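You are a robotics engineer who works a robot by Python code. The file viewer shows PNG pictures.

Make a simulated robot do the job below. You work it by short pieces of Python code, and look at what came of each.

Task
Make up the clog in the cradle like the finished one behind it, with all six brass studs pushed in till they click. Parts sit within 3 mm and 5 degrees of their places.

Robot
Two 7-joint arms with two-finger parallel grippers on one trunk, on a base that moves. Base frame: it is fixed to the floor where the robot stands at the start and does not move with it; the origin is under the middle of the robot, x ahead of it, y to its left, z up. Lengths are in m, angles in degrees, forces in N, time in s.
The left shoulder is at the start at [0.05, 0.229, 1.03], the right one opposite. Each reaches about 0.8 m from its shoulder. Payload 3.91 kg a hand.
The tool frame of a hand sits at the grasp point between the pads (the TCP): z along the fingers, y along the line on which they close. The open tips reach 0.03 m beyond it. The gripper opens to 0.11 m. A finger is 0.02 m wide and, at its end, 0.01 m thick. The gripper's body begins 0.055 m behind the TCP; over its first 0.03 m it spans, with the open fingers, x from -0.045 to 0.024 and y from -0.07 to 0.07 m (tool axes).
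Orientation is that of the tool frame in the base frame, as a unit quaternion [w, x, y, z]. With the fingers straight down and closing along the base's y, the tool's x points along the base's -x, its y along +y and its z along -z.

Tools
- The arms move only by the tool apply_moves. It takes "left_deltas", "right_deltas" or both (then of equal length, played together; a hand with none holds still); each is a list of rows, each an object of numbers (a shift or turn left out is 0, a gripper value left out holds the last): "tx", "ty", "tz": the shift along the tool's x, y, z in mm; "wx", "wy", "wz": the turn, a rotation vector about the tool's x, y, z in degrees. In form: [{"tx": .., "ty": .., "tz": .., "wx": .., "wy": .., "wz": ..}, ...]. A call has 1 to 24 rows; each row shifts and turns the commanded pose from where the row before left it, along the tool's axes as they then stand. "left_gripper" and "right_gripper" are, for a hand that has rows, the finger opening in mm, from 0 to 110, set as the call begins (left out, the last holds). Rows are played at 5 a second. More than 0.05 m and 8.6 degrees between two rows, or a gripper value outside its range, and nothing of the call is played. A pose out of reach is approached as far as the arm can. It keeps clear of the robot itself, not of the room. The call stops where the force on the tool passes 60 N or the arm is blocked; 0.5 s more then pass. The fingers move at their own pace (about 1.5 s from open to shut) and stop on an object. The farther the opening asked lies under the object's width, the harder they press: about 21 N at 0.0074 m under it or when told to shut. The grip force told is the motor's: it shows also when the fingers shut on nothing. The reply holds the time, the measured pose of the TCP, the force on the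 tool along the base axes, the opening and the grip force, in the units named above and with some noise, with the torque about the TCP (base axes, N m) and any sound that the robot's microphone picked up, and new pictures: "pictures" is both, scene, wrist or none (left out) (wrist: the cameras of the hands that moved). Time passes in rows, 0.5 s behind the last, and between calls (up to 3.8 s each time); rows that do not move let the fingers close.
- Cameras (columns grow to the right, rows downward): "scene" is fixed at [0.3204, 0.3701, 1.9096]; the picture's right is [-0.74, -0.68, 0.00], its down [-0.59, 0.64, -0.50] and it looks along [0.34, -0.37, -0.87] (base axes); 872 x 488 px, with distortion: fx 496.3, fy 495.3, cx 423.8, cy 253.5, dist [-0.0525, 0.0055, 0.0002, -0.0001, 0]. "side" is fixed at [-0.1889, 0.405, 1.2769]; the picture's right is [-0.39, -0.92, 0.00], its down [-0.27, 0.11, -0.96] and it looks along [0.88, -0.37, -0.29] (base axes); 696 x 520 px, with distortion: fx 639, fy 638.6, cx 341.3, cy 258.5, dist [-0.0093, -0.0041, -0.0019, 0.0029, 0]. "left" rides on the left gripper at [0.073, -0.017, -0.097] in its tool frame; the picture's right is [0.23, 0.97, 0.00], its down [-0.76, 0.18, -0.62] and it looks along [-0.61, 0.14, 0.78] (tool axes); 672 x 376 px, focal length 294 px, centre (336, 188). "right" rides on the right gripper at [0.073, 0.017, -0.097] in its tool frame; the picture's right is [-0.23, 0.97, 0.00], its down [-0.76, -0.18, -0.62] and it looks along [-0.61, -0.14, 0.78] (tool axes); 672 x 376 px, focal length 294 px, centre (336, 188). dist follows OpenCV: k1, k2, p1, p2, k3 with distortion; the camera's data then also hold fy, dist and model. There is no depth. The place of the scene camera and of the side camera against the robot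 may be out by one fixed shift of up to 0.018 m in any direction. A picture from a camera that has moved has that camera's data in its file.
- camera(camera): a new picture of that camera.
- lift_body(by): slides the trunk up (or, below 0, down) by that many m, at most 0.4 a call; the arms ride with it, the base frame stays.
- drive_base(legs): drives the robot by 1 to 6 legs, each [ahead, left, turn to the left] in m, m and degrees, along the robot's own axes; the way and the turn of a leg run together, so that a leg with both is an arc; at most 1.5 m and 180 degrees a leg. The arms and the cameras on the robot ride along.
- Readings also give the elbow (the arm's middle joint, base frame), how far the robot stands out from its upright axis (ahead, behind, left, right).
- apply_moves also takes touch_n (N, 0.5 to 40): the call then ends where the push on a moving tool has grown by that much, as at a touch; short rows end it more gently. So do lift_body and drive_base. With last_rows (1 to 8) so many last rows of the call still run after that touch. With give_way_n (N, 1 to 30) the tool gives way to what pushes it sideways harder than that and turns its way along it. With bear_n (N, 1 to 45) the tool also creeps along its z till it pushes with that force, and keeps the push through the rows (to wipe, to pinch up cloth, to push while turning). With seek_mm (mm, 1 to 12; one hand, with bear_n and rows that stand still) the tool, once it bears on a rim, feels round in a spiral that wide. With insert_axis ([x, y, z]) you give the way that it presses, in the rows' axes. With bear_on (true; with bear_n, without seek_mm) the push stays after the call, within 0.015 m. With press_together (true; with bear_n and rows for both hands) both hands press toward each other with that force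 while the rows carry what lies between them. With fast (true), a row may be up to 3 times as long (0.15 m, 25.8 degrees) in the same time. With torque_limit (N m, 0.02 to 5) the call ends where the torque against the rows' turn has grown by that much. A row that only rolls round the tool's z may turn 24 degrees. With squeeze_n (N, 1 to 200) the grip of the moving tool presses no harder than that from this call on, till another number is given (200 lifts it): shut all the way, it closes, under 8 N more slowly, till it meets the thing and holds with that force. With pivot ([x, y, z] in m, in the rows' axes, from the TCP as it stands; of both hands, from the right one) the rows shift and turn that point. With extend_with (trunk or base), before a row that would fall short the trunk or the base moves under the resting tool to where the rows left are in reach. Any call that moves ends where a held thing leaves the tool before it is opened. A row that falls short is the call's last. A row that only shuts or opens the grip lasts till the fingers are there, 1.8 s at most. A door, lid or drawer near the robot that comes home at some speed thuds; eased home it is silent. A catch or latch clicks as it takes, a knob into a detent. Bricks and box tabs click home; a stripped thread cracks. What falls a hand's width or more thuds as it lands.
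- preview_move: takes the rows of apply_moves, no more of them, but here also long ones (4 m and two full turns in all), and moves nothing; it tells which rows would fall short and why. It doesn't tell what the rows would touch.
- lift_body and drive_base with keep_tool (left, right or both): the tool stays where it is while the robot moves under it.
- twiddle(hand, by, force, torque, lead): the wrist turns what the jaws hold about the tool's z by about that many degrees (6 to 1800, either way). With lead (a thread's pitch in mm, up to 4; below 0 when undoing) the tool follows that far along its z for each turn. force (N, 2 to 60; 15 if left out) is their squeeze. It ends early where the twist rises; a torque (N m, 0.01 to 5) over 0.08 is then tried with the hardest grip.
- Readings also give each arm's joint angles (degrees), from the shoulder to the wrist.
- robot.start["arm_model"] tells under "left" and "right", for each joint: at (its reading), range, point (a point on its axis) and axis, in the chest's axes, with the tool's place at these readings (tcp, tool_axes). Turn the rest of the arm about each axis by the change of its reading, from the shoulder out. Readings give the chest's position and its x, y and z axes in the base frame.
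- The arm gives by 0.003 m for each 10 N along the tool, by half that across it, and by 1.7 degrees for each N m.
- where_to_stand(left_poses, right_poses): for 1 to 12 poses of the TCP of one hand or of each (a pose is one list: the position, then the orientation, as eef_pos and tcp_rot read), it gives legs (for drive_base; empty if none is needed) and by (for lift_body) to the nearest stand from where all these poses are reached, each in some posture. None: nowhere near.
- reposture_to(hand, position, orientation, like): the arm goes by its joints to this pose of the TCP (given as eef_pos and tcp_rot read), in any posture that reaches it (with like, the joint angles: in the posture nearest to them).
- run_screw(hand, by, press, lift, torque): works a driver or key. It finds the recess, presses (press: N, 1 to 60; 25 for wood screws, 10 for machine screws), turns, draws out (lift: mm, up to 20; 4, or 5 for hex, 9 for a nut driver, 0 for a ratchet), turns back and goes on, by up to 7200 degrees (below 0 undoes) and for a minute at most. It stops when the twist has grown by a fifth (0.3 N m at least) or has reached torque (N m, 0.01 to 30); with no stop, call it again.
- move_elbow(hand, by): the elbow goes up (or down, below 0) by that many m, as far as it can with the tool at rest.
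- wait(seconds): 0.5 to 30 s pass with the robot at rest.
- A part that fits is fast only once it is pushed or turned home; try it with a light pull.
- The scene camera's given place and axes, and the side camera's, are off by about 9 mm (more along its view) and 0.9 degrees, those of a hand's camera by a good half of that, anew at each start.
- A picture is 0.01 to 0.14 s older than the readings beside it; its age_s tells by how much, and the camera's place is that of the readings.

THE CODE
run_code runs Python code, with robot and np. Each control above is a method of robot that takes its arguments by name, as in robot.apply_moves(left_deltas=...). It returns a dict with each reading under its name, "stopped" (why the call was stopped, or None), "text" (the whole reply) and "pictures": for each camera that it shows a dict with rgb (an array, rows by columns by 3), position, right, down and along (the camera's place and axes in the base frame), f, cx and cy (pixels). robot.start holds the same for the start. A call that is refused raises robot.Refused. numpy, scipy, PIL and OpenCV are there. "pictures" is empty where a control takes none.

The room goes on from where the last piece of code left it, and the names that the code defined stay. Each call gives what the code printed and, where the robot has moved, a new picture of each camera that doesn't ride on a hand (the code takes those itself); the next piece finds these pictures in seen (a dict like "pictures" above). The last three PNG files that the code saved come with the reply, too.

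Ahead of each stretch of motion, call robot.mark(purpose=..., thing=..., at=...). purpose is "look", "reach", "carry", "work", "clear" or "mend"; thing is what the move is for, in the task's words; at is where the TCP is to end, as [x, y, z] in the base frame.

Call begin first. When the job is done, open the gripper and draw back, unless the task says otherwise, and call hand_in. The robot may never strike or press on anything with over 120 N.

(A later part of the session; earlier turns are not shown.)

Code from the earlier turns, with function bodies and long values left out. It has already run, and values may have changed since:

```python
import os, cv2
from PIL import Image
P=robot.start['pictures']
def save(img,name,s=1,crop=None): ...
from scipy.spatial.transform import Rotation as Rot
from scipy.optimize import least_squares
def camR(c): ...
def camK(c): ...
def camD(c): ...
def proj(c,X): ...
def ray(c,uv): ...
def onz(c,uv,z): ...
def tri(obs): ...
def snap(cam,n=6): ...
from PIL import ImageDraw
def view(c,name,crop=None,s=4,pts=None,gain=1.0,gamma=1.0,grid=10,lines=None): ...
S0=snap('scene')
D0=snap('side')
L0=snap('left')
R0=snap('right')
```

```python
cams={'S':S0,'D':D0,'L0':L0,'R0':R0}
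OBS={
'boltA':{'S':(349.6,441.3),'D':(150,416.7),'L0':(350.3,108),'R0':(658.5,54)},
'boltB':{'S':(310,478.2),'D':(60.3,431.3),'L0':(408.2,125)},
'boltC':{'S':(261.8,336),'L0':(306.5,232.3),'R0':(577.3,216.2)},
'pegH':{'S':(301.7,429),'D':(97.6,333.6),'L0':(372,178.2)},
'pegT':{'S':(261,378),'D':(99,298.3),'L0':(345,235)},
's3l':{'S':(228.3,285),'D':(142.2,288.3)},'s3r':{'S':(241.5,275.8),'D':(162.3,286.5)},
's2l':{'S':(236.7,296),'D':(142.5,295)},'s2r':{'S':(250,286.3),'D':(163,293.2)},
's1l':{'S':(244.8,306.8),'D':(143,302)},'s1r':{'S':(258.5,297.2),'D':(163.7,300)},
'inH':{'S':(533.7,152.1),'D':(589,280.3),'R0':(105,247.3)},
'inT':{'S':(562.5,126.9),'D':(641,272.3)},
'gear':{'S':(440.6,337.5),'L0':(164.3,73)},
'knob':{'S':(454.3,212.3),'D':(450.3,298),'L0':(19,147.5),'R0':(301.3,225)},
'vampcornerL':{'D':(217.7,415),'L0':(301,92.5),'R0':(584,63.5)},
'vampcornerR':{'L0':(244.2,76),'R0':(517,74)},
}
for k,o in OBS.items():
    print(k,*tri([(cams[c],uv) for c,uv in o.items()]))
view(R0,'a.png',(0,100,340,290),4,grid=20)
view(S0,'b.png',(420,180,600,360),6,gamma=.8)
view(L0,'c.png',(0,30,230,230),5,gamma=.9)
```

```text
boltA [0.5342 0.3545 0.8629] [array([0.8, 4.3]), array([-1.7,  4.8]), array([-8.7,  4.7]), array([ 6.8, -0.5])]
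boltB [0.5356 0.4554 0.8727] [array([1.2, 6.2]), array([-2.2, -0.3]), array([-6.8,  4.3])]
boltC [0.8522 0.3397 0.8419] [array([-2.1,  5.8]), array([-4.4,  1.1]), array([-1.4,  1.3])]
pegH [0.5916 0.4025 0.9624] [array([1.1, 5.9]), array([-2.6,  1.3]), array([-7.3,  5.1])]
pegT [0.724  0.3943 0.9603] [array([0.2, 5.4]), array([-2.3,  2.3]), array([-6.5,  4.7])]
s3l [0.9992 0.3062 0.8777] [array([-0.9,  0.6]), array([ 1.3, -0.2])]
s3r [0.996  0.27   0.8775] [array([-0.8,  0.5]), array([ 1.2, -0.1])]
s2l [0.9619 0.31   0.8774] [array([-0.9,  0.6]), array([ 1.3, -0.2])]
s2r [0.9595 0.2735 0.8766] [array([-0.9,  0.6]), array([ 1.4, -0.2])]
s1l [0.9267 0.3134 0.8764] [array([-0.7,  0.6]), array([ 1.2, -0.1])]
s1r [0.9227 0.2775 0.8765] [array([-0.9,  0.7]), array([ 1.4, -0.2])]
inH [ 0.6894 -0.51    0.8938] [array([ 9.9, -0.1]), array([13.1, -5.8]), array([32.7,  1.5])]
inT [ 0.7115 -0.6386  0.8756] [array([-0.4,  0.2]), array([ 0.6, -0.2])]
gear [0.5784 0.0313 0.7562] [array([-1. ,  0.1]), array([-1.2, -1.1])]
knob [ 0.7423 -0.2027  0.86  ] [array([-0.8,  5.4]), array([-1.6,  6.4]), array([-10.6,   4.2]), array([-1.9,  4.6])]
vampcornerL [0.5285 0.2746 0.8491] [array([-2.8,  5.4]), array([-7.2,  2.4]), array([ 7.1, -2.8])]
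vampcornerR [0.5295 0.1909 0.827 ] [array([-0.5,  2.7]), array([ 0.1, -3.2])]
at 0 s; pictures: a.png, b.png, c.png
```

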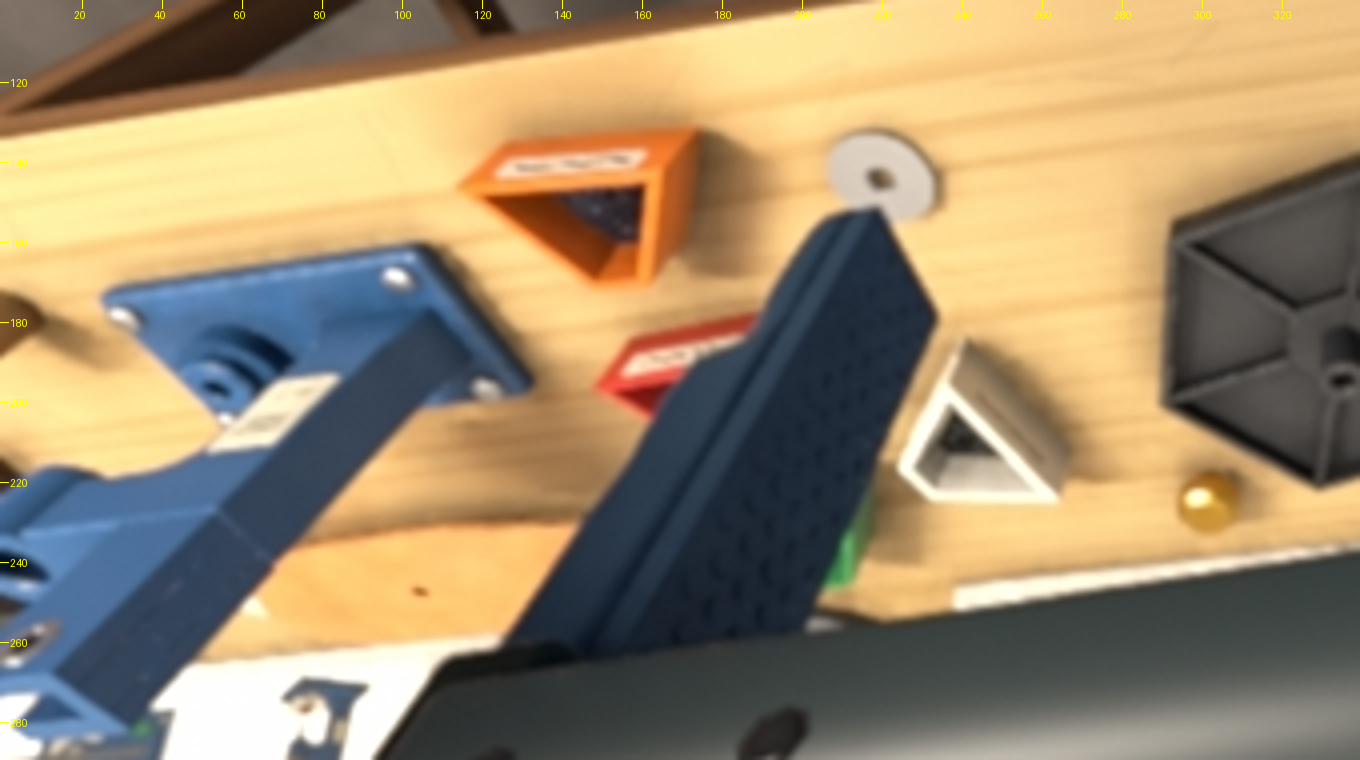

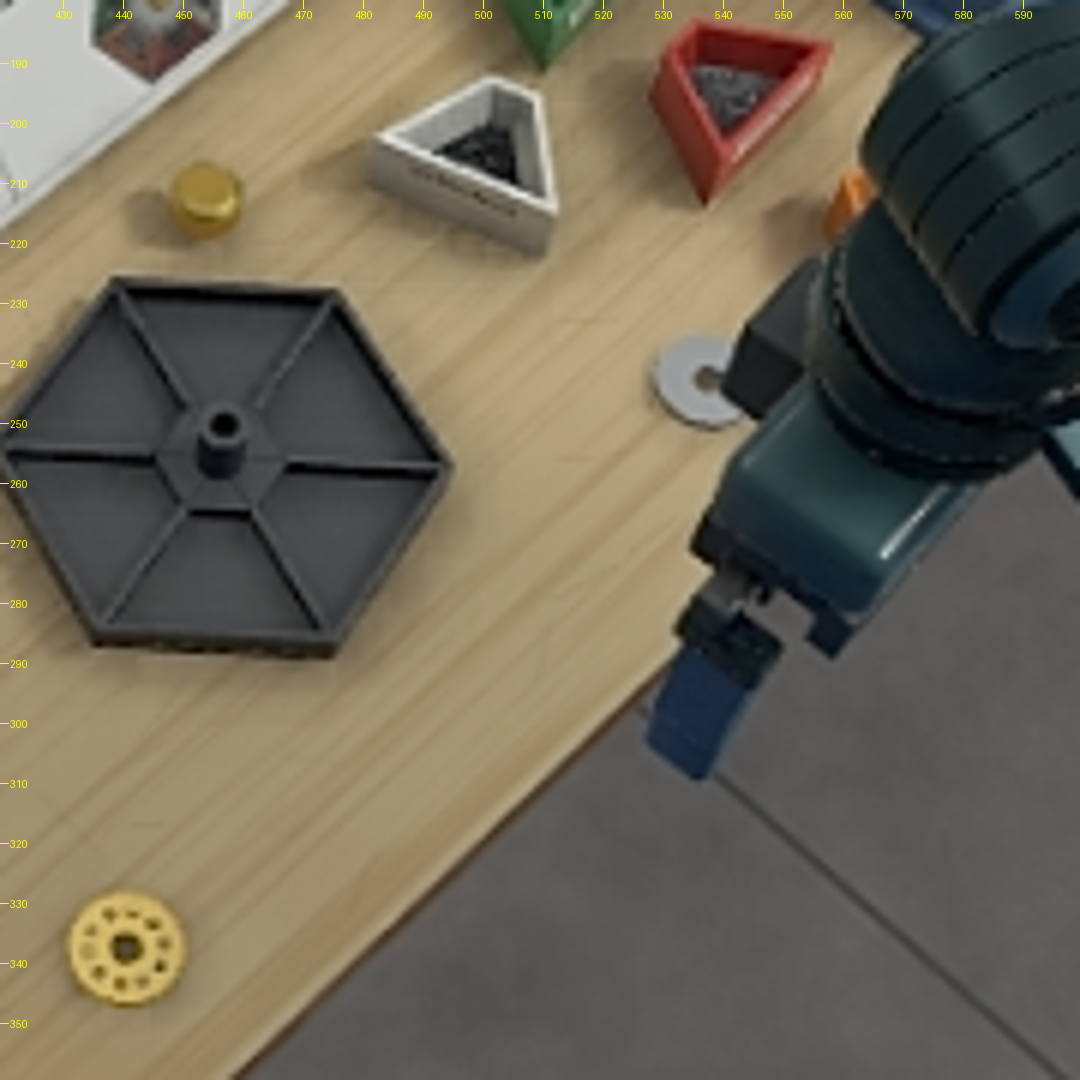

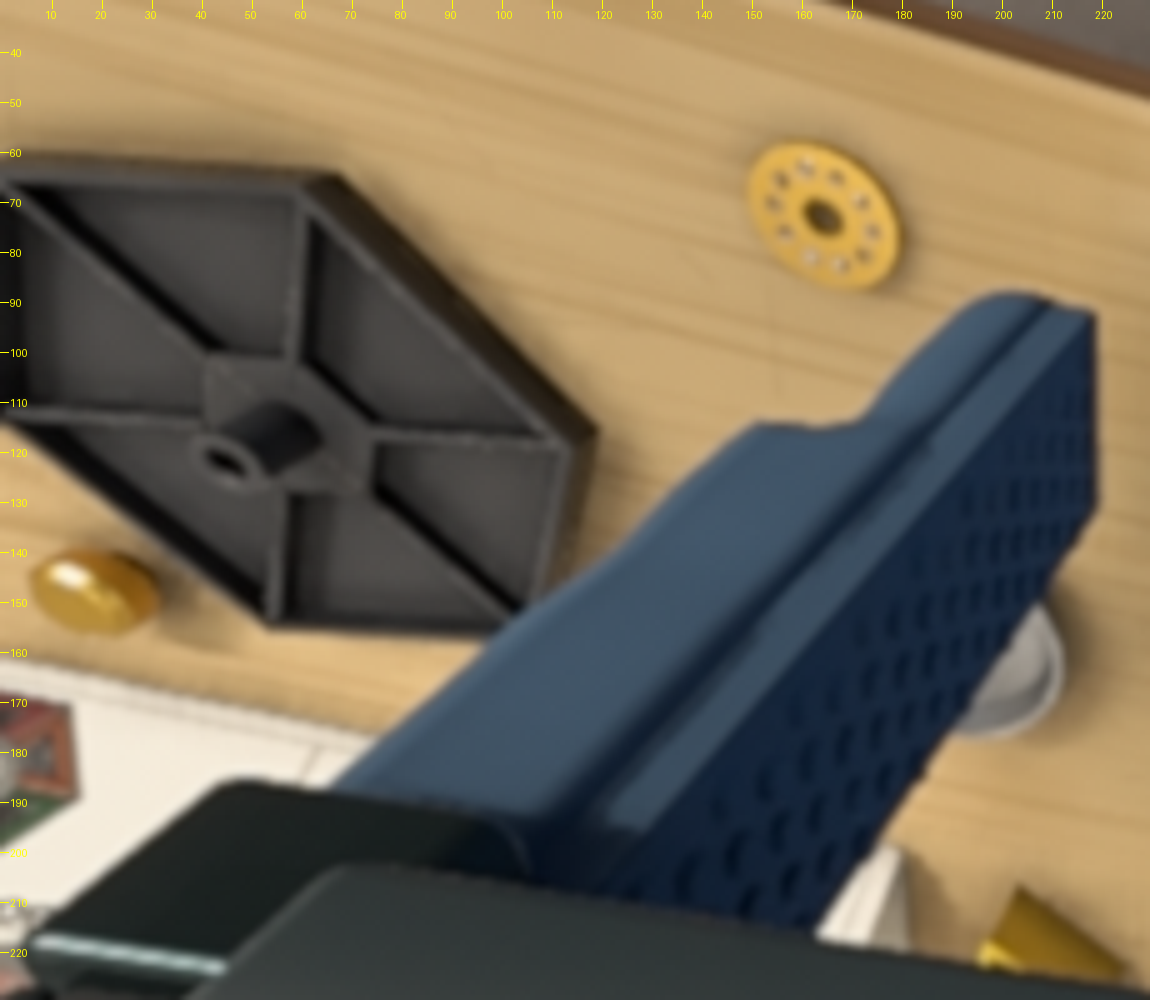

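```python
def Rq(q): return Rot.from_quat([q[1],q[2],q[3],q[0]]).as_matrix()
def qR(M):
    q=Rot.from_matrix(M).as_quat(); return [float(q[3]),float(q[0]),float(q[1]),float(q[2])]
st=robot.start
for h,c in(('left',L0),('right',R0)):
    p=np.array(st[h+'_eef_pos']);Rm=Rq(st[h+'_tcp_rot'])
    print(h,Rm.T@(c['position']-p),camR(c)@Rm)
    tips=[p+Rm@np.array([x,y,z]) for x in(-.01,.01) for y in(-.055,.055,-.065,.065) for z in (0.03,0.0)]
    uv=proj(c,tips)
    if h=='left': view(c,'a.png',(130,70,560,260),3.2,pts=uv,gamma=.7,grid=20)
    else: view(c,'b.png',(130,80,560,270),3.2,pts=uv,gamma=.7,grid=20)
view(S0,'c.png',(70,340,260,488),6.5,gamma=.65)
```

```text
left [ 0.0738 -0.0154 -0.0953] [[ 0.2277  0.9737 -0.0013]
 [-0.7626  0.1775 -0.622 ]
 [-0.6054  0.1426  0.783 ]]
right [ 0.0723  0.017  -0.0976] [[-0.2266  0.974   0.0009]
 [-0.7629 -0.1769 -0.6219]
 [-0.6055 -0.1416  0.7831]]
at 0 s; pictures: a.png, b.png, c.png
```

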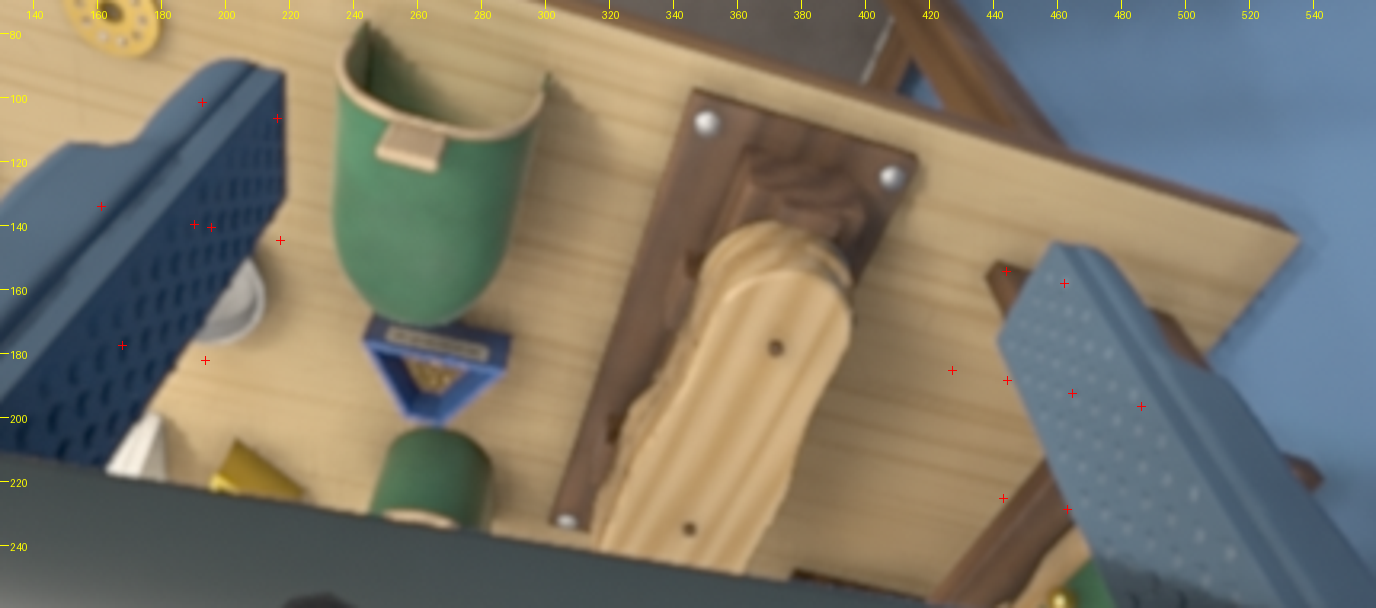

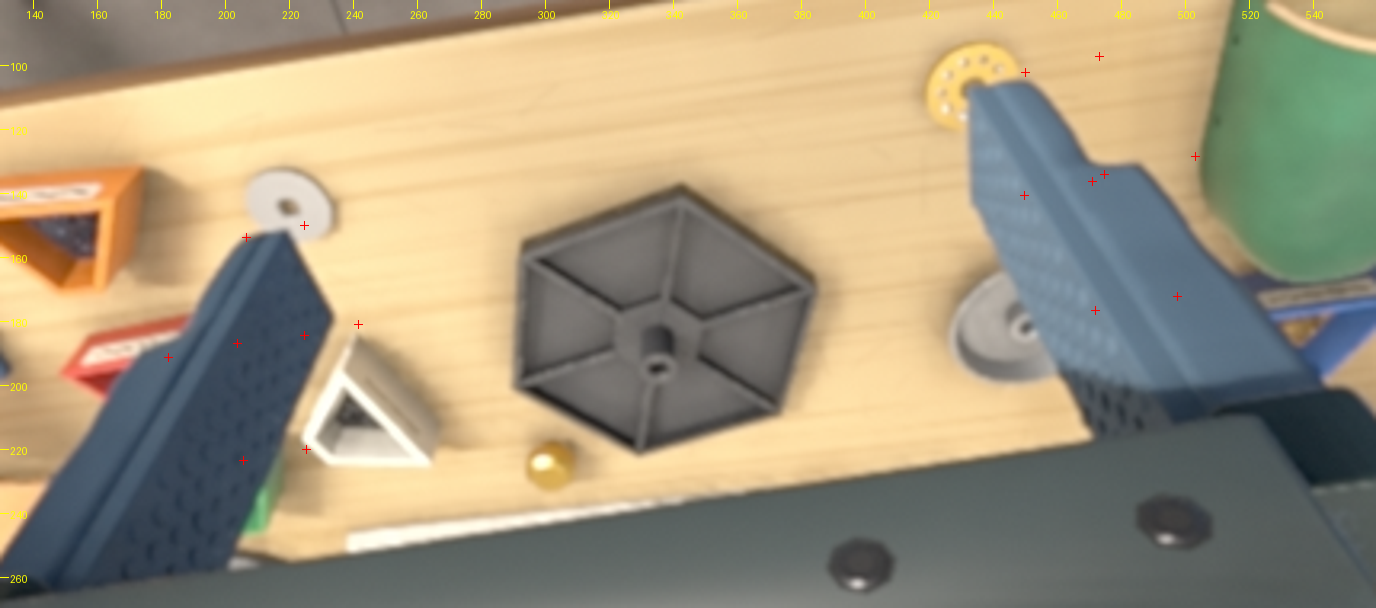

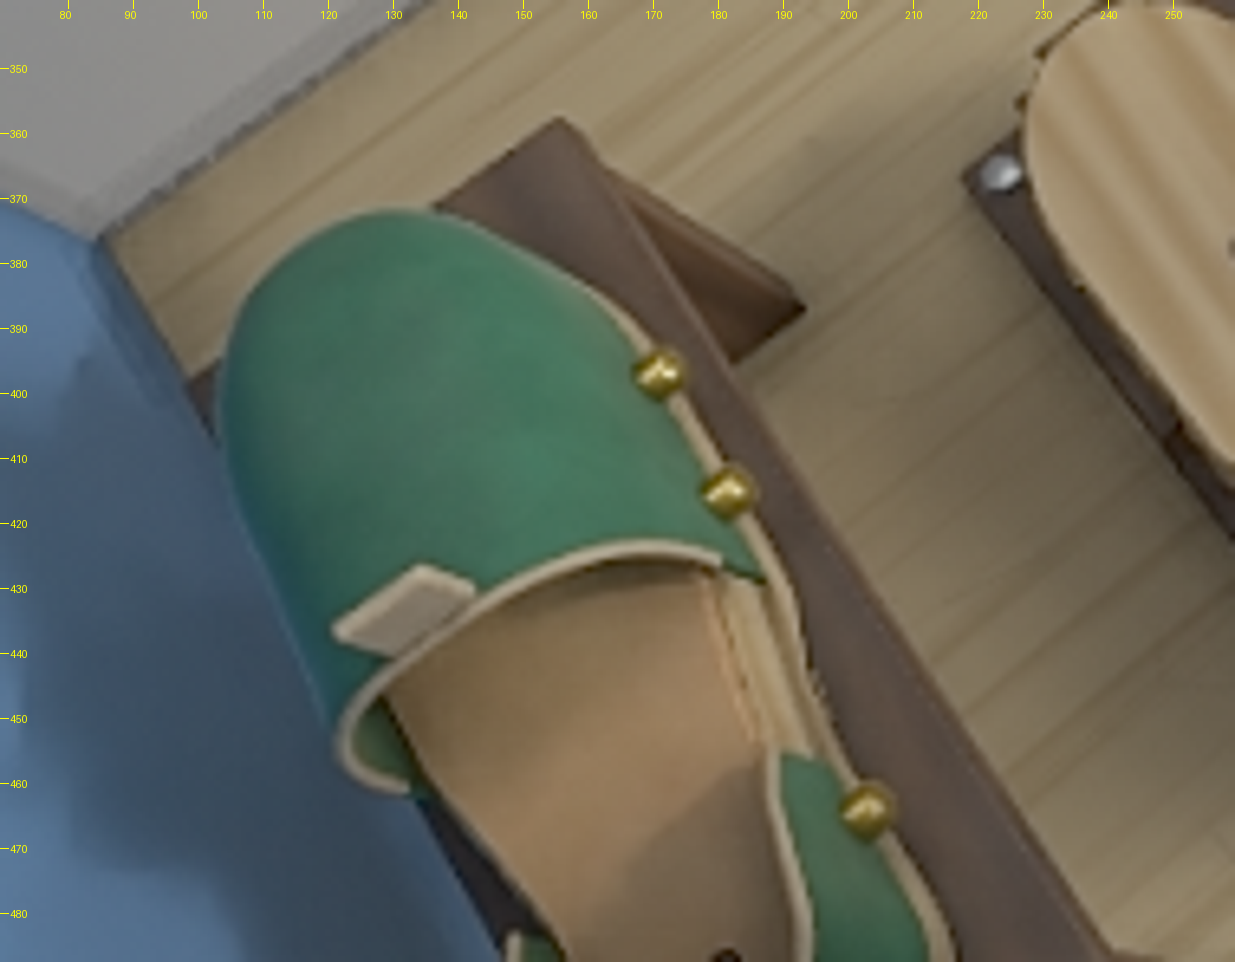

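```python
def montage(items,name,s=8,w=40,h=60,gamma=.7,cols=4):
    ims=[]
    for c,(u,v),*rest in items:
        view(c,'/tmp/_m.png',(u-w//2,v-h//2,u+w//2,v+h//2),s,gamma=gamma,pts=rest[0] if rest else None); ims.append(Image.open('/tmp/_m.png').copy())
    W,H=ims[0].size; n=len(ims); r=(n+cols-1)//cols
    M=Image.new('RGB',(W*min(n,cols),H*r))
    for i,im in enumerate(ims): M.paste(im,(W*(i%cols),H*(i//cols)))
    M.save(name)
montage([(L0,(210,112)),(L0,(455,162)),(R0,(220,165)),(R0,(440,125))],'a.png',s=8,w=44,h=64)
view(D0,'b.png',(0,220,120,380),6,gamma=.7)
view(L0,'c.png',(360,100,600,290),5,gamma=.7)
```

```text
at 0 s; pictures: a.png, b.png, c.png
```

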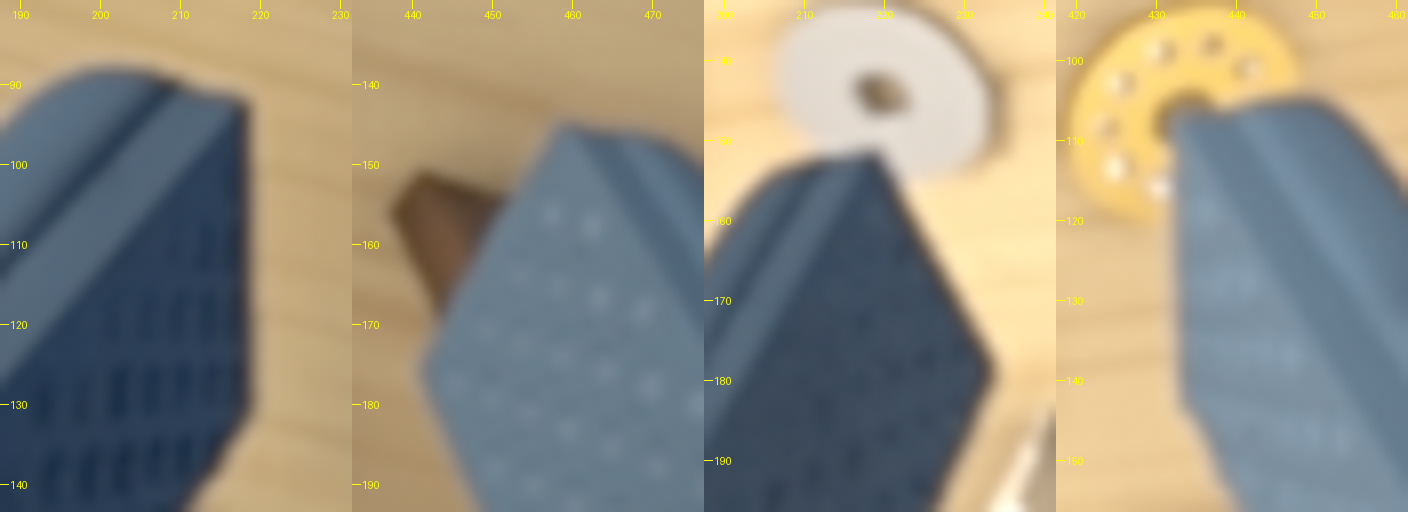

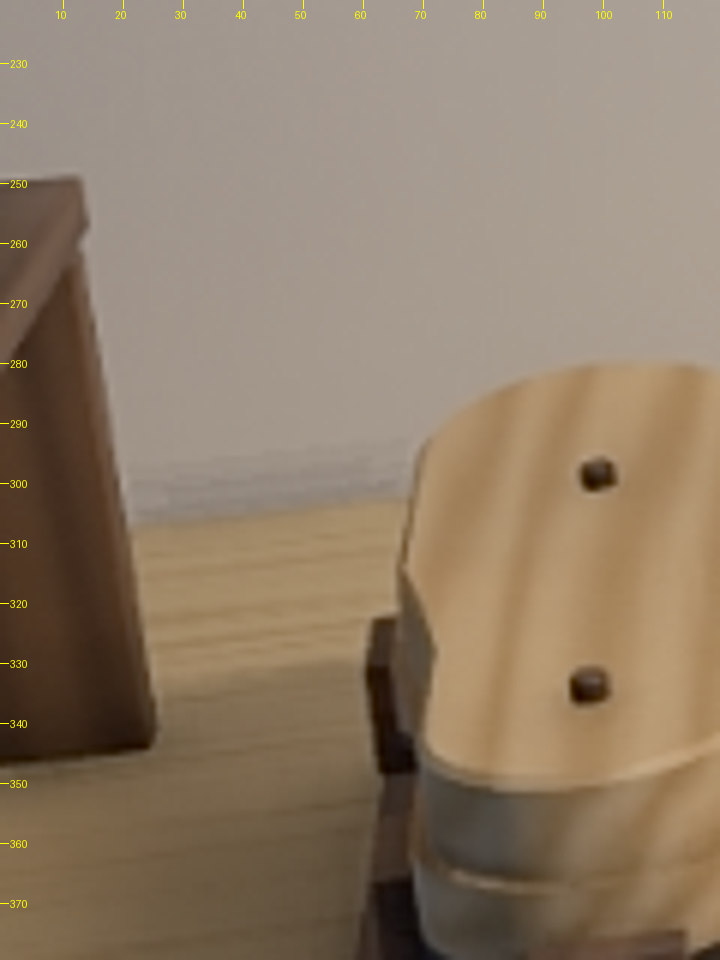

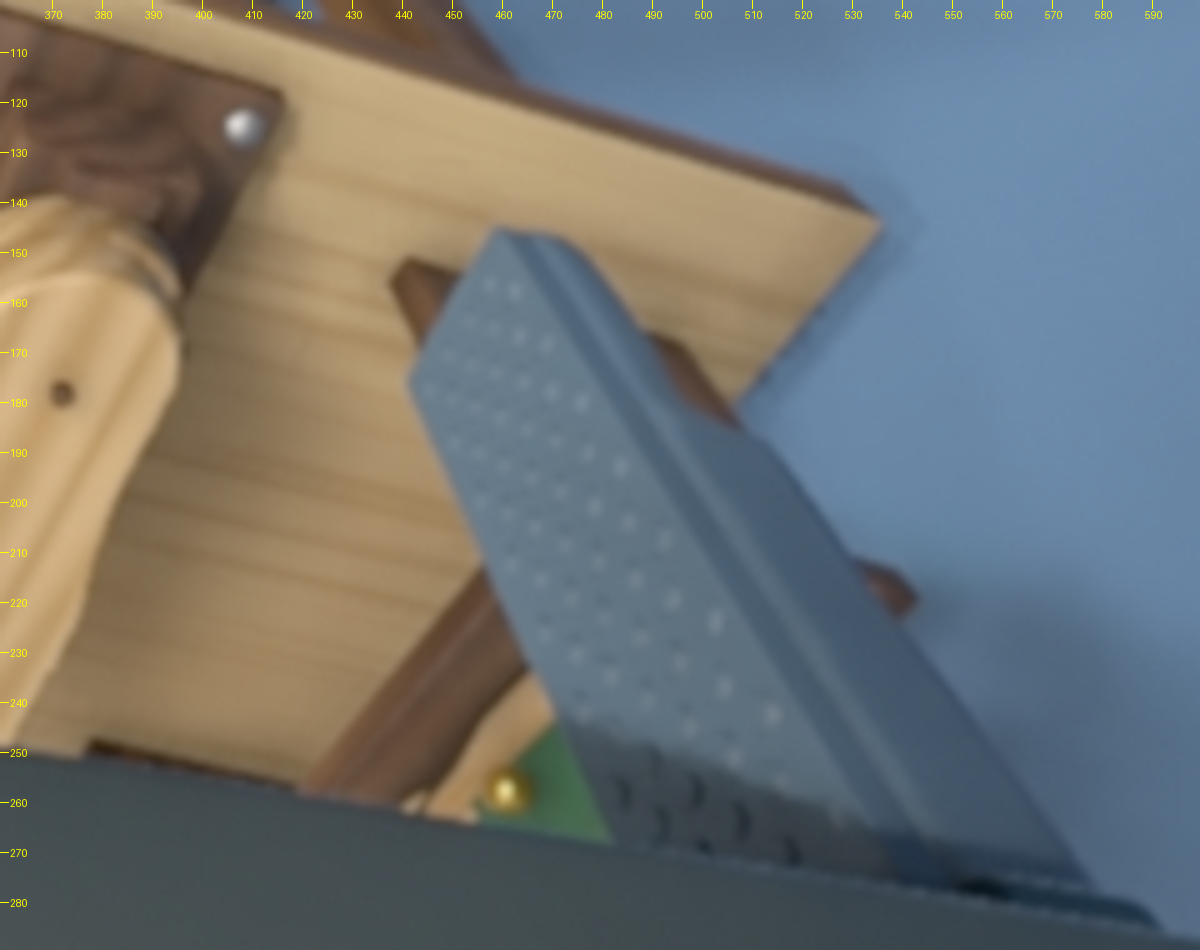

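```python
def mount(h):
    s=1 if h=='right' else -1
    al=np.array([-0.6068,-0.1415*s,0.7821]);al/=np.linalg.norm(al)
    ri=np.cross(al,[0,0,1.]);ri/=np.linalg.norm(ri)
    if ri[1]<0: ri=-ri
    dn=np.cross(al,ri)
    return np.array([0.073,0.017*s,-0.097]),np.array([ri,dn,al])
print(mount('left'),mount('right'))
def toolcam(h):
    p,M=mount(h); return dict(position=p,right=M[0],down=M[1],along=M[2],f=294.5,cx=336.,cy=188.)
def corr(c,x):
    c2=dict(c);M=camR(c)
    c2['position']=c['position']+M.T@x[:3]
    M2=Rot.from_rotvec(x[3:6]).as_matrix()@M
    c2['right'],c2['down'],c2['along']=M2
    return c2
grp={'S':'scene','D':'side','L0':'left','R0':'right'}
OBS['inT']['R0']=(104.5,247.2); del OBS['inH']['R0']
OBS['gear']['R0']=(433.7,107.6); OBS['gear']['S']=(440.5,337.4)
OBS['washer']={'S':(537.3,242.5),'D':(563.3,339),'R0':(219.5,144.2)}
OBS['hexhub']={'S':(456.8,250.2),'D':(432.7,308.7),'L0':(45,121.5),'R0':(335,194.2)}
OBS['mstudH']={'S':(202.7,464),'L0':(460.5,257.5)}
OBS['standTop']={'S':(155.6,357.5),'D':(12.7,249.2)}
OBS['standLeg']={'S':(193.5,387),'D':(25,343.3)}
FING={'left':[((.01,-.055),(218.7,92)),((-.01,-.055),(219,131)),((.01,.055),(458.5,144.5)),((-.01,.055),(440.7,176))],
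      'right':[((.01,-.055),(219,151)),((-.01,-.055),(234.2,179.3)),((.01,.055),(432,106.3)),((-.01,.055),(432.5,142.5))]}
ZEQ=[['boltA','boltB','boltC'],['pegH','pegT'],['s1l','s2l','s3l','s1r','s2r','s3r'],['inH','inT'],['standLeg','vampcornerL','vampcornerR']]
G=['scene','side','left','right']
EXTRA=[]
def BA(verbose=True,sig={}):
    global CX,PT,TIPZ
    names=[k for k in OBS if len(OBS[k])>=2]
    X0=[tri([(corr(cams[c],CX[grp[c]]),uv) for c,uv in OBS[k].items()])[0] for k in names]
    x0=np.r_[np.concatenate([CX[g] for g in G]),0.03,np.concatenate(X0)]
    def res(x,detail=False):
        cx={g:x[6*i:6*i+6] for i,g in enumerate(G)};tz=x[24];pts=dict(zip(names,x[25:].reshape(-1,3)))
        r=[];det={}
        for cn in cams:
            ks=[k for k in names if cn in OBS[k]]
            if not ks: continue
            e=proj(corr(cams[cn],cx[grp[cn]]),[pts[k] for k in ks])-np.array([OBS[k][cn] for k in ks])
            for k,ee in zip(ks,e): det.setdefault(k,{})[cn]=np.round(ee,1).tolist()
            r.append((e/np.array([[sig.get(k,0.6)] for k in ks])).ravel())
        for h in FING:
            e=proj(corr(toolcam(h),cx[h]),[(a[0],a[1],tz) for a,b in FING[h]])-np.array([b for a,b in FING[h]])
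            det['f'+h]=np.round(e,1).tolist(); r.append(e.ravel()/0.8)
        for g in G:
            r.append(cx[g][:3]/(0.012 if g in G[:2] else 0.004)); r.append(cx[g][3:]/np.radians(0.7 if g in G[:2] else 0.4))
        r.append([(tz-.03)/.001])
        for z in ZEQ:
            zz=np.array([pts[k][2] for k in z if k in pts]); r.append((zz-zz.mean())/0.0007)
        for f in EXTRA: r.append(np.atleast_1d(f(pts)))
        if detail: return cx,pts,tz,det
        return np.concatenate(r)
    s=least_squares(res,x0,loss='soft_l1',x_scale=0.01)
    CX,PT,TIPZ,det=res(s.x,True)
    cov=np.linalg.pinv(s.jac.T@s.jac);sd=np.sqrt(np.diag(cov))
    if verbose:
        for i,g in enumerate(G): print(g,CX[g][:3]*1000,np.degrees(CX[g][3:]),'sd',sd[6*i:6*i+3]*1000,np.degrees(sd[6*i+3:6*i+6]))
        print('tipz',TIPZ,det['fleft'],det['fright'])
        for i,k in enumerate(names): print(k,PT[k],np.round(sd[25+3*i:28+3*i]*1000,1),det[k])
CX={g:np.zeros(6) for g in G}
BA()
def C(n): return corr(cams[n],CX[grp[n]])
```

```text
(array([ 0.073, -0.017, -0.097]), array([[ 0.2271,  0.9739, -0.    ],
       [-0.7617,  0.1776, -0.6231],
       [-0.6068,  0.1415,  0.7821]])) (array([ 0.073,  0.017, -0.097]), array([[-0.2271,  0.9739,  0.    ],
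       [-0.7617, -0.1776, -0.6231],
       [-0.6068, -0.1415,  0.7821]]))
scene [-6.3933  7.2285 13.7436] [0.6662 0.0148 0.3573] sd [6.7699 6.793  4.2708] [0.3665 0.3352 0.2573]
side [-12.9529   5.6304   9.7518] [ 0.4232 -0.0682 -0.0189] sd [3.366  4.9724 3.4121] [0.2909 0.2017 0.1909]
left [-0.1763  2.052   8.3154] [0.3275 0.668  0.2842] sd [0.6391 0.9848 0.9324] [0.2768 0.2194 0.1763]
right [ 5.096   0.3705 -7.5052] [ 0.2777 -0.3532  0.2479] sd [0.8043 0.979  1.0213] [0.2797 0.2567 0.1646]
tipz 0.029957083929823738 [[-0.1, -0.9], [0.5, 1.5], [0.1, -0.9], [-0.8, 0.8]] [[-0.6, -0.5], [0.6, 0.7], [-0.1, 0.1], [0.2, -0.1]]
boltA [0.5329 0.3619 0.8618] [2.4 1.7 3.5] {'S': [-0.0, -0.1], 'D': [0.0, -0.1], 'L0': [0.1, 0.2], 'R0': [-0.1, -0.2]}
boltB [0.539  0.4616 0.8619] [2.5 2.2 3.6] {'S': [-0.4, 0.1], 'D': [0.3, 0.2], 'L0': [0.1, 0.0]}
boltC [0.8335 0.3423 0.8617] [4.6 2.1 3.7] {'S': [0.4, -0.0], 'L0': [0.3, 0.0], 'R0': [0.1, 0.4]}
pegH [0.5937 0.4084 0.9531] [2.7 1.8 3.2] {'S': [0.1, 0.1], 'D': [-0.1, 0.1], 'L0': [-0.2, 0.2]}
pegT [0.7233 0.3999 0.953 ] [3.7 1.9 3.1] {'S': [0.0, -0.1], 'D': [-0.2, -0.2], 'L0': [-0.0, -0.3]}
s3l [0.9854 0.3191 0.8689] [5.7 2.3 3.6] {'S': [-0.1, -0.0], 'D': [0.0, 0.1]}
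s3r [0.982  0.2834 0.8688] [5.7 2.2 3.6] {'S': [0.0, -0.0], 'D': [-0.0, 0.0]}
s2l [0.9486 0.3227 0.8689] [5.4 2.2 3.6] {'S': [-0.1, -0.0], 'D': [0.1, 0.1]}
s2r [0.9456 0.287  0.8687] [5.4 2.2 3.6] {'S': [-0.1, 0.2], 'D': [0.1, -0.1]}
s1l [0.9134 0.3261 0.8688] [5.1 2.1 3.6] {'S': [0.1, -0.0], 'D': [-0.1, -0.0]}
s1r [0.9095 0.2908 0.8688] [5.1 2.1 3.6] {'S': [-0.2, 0.2], 'D': [0.2, -0.1]}
inH [ 0.7101 -0.4823  0.8641] [4.2 5.3 4.7] {'S': [-0.1, 0.1], 'D': [0.0, -0.1]}
inT [ 0.7065 -0.6131  0.8642] [4.4 6.6 4.7] {'S': [-0.1, -0.1], 'D': [0.1, -0.0], 'R0': [0.1, -0.2]}
gear [0.5482 0.0755 0.8517] [2.1 1.5 3.1] {'S': [-0.1, -0.1], 'L0': [-0.1, 0.2], 'R0': [-0.0, -0.4]}
knob [ 0.7399 -0.1892  0.86  ] [3.9 3.  4.1] {'S': [-0.3, 0.4], 'D': [0.0, 0.3], 'L0': [-0.2, -0.0], 'R0': [0.1, 0.4]}
vampcornerL [0.5316 0.2812 0.8465] [2.2 1.6 3.3] {'D': [-0.2, -0.3], 'L0': [0.0, -0.2], 'R0': [-0.1, -0.0]}
vampcornerR [0.5263 0.1926 0.8466] [2.1 1.5 3.2] {'L0': [0.1, -0.1], 'R0': [-0.1, 0.1]}
washer [ 0.5365 -0.2682  0.8506] [2.5 3.2 4. ] {'S': [0.3, -0.2], 'D': [-0.2, 0.0], 'R0': [0.0, -0.1]}
hexhub [ 0.6553 -0.1009  0.8845] [2.9 2.1 3.4] {'S': [0.3, 0.0], 'D': [-0.1, 0.1], 'L0': [0.0, 0.1], 'R0': [-0.0, 0.1]}
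mstudH [0.648  0.5543 1.0301] [3.3 2.8 3.1] {'S': [0.0, 0.0], 'L0': [-0.0, 0.0]}
standTop [0.8828 0.5127 0.9939] [5.  2.6 3.3] {'S': [0.0, -0.0], 'D': [-0.0, 0.0]}
standLeg [0.8582 0.5145 0.8466] [4.9 2.7 3.4] {'S': [0.1, -0.2], 'D': [-0.2, 0.1]}
at 0 s; pictures: none, as the robot has not moved
```

```python
S,D,Lc,Rc=C('S'),C('D'),C('L0'),C('R0')
ZB=0.847
def T(*a): 
    X,e=tri(a); return X,np.abs(e).max()
print('tabR',T((Lc,(247.8,117.5)),(Rc,(596.5,107.5))),'tabL',T((Lc,(265,122)),(Rc,(618.5,104))))
print('tab base R',T((Lc,(252,108)),(Rc,(583,99.5))))
for n,uv in dict(benchBL=(85.5,376),back2=(215,282),back3=(277,240),benchFR=(709.5,116),benchBR=(618,60),front=(458,360),front2=(532,290),front3=(323,487),card1L=(359,265),card1R=(480,170),card2L=(530,132),card2R=(617,65),heelback=(305,329),heelL=(274,315)).items(): print(n,onz(S,uv,ZB))
print('benchFL',onz(Lc,(535.5,144),ZB),'legF',onz(Lc,(441,151),ZB),onz(Lc,(437.5,156),ZB),onz(Lc,(496,168),ZB),'top far corner',onz(Lc,(543,219),0.994))
print('stand edge',onz(S,(239,485),0.994),onz(S,(200,424),0.994),onz(S,(98.5,398.5),0.994),onz(Lc,(420,257),.994),onz(Lc,(456,214),.994))
for uv in[(170.7,397),(181.3,415.3),(202.7,464)]: print('mstud',onz(S,uv,1.030))
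print('holes',[ (onz(Rc,uv,z)) for uv in[(649.3,188.8),(636.2,208.5)] for z in (.93,.935,.94)])
print('vamp holes',[ (onz(Rc,uv,z)) for uv in[(515.7,92),(509.8,117)] for z in (.852,.855,.858)])
print('blue bin',[onz(S,uv,0.88) for uv in[(323,356),(351.5,331),(326,324.5),(318.5,330)]])
print('yellow bin',[onz(S,uv,0.88) for uv in[(322.7,244.5),(310,264.5),(315,271),(339.5,269)]])
print('block',[onz(S,uv,0.857) for uv in[(244.5,317.5),(268.5,300),(245,269),(221,286)]])
print('press top',T((S,(598,129)),(Rc,(12,268))), 'card1 top',T((S,(445.5,64)),(D,(478,150))))
print(robot.preview_move(right_deltas=[dict(tx=-100,ty=-100,wz=-30)]))
print(robot.where_to_stand(right_poses=[[0.707,-0.60,0.89]+qR(np.array([[0,1,0],[1,0,0],[0,0,-1.]]).T)]))
view(S0,'a.png',(460,40,700,220),5.5,gamma=.8,grid=20)
view(D0,'b.png',(420,0,620,200),5.5,gamma=.6,grid=20)
view(S0,'c.png',(500,150,872,488),3,gamma=.6,grid=20)
```

```text
tabR (array([0.5335, 0.2256, 0.9608]), np.float64(0.3)) tabL (array([0.5341, 0.2474, 0.9617]), np.float64(0.1))
tab base R (array([0.5322, 0.2253, 0.938 ]), np.float64(1.3))
benchBL [1.0513 0.6667 0.847 ]
back2 [1.0291 0.3349 0.847 ]
back3 [1.0113 0.1611 0.847 ]
benchFR [ 0.4202 -0.9697  0.847 ]
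benchBR [ 0.7477 -0.9901  0.847 ]
front [0.4867 0.0866 0.847 ]
front2 [ 0.4696 -0.1569  0.847 ]
front3 [0.5114 0.4555 0.847 ]
card1L [0.8124 0.0714 0.847 ]
card1R [ 0.7846 -0.3474  0.847 ]
card2L [ 0.7683 -0.5495  0.847 ]
card2R [ 0.7376 -0.9673  0.847 ]
heelback [0.7835 0.2656 0.847 ]
heelL [0.8608 0.2919 0.847 ]
benchFL [0.528  0.6983 0.847 ] legF [0.58   0.5434 0.847 ] [0.5913 0.5419 0.847 ] [0.5903 0.6597 0.847 ] top far corner [0.5775 0.6608 0.994 ]
stand edge [0.5898 0.5391 0.994 ] [0.7198 0.5256 0.994 ] [0.8936 0.6299 0.994 ] [0.7024 0.5224 0.994 ] [0.5982 0.5334 0.994 ]
mstud [0.7795 0.5284 1.03  ]
mstud [0.7396 0.5335 1.03  ]
mstud [0.648  0.5543 1.03  ]
holes [array([0.7116, 0.3696, 0.93  ]), array([0.7062, 0.3638, 0.935 ]), array([0.7007, 0.358 , 0.94  ]), array([0.7522, 0.3667, 0.93  ]), array([0.7461, 0.3609, 0.935 ]), array([0.7401, 0.3551, 0.94  ])]
vamp holes [array([0.5506, 0.1921, 0.852 ]), array([0.5491, 0.1905, 0.855 ]), array([0.5476, 0.189 , 0.858 ]), array([0.59  , 0.1893, 0.852 ]), array([0.5882, 0.1877, 0.855 ]), array([0.5864, 0.1862, 0.858 ])]
blue bin [array([0.6953, 0.2826, 0.88  ]), array([0.692 , 0.2034, 0.88  ]), array([0.7435, 0.231 , 0.88  ]), array([0.7459, 0.2505, 0.88  ])]
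yellow bin [array([0.9001, 0.1016, 0.88  ]), array([0.8813, 0.1574, 0.88  ]), array([0.86  , 0.1607, 0.88  ]), array([0.8224, 0.1187, 0.88  ])]
block [array([0.8997, 0.3422, 0.857 ]), array([0.8938, 0.2779, 0.857 ]), array([0.998 , 0.2658, 0.857 ]), array([1.0034, 0.3317, 0.857 ])]
press top (array([ 0.5718, -0.5146,  1.0306]), np.float64(10.9)) card1 top (array([ 0.9418, -0.3704,  1.092 ]), np.float64(0.2))
{'stopped': None, 'text': 'right hand would fall short: row 1 (row 1: joint 6, 7 at its end (1 is at the shoulder); short by 0.004 m and 1.0 degrees; another posture of the arm reaches the last pose; with extend_with the robot looks for a place from which the rows are in reach)', 'right hand would fall short': 'row 1 (row 1: joint 6, 7 at its end (1 is at the shoulder); short by 0.004 m and 1.0 degrees; another posture of the arm reaches the last pose; with extend_with the robot looks for a place from which the rows are in reach)', 'pictures': {}}
{'stopped': None, 'text': 'legs: [[0.225, -0.15, 0.0]]\nby: 0.0', 'legs': [[0.225, -0.15, 0.0]], 'by': 0.0, 'pictures': {}}
at 0 s; pictures: scene, side, a.png, b.png, c.png
```

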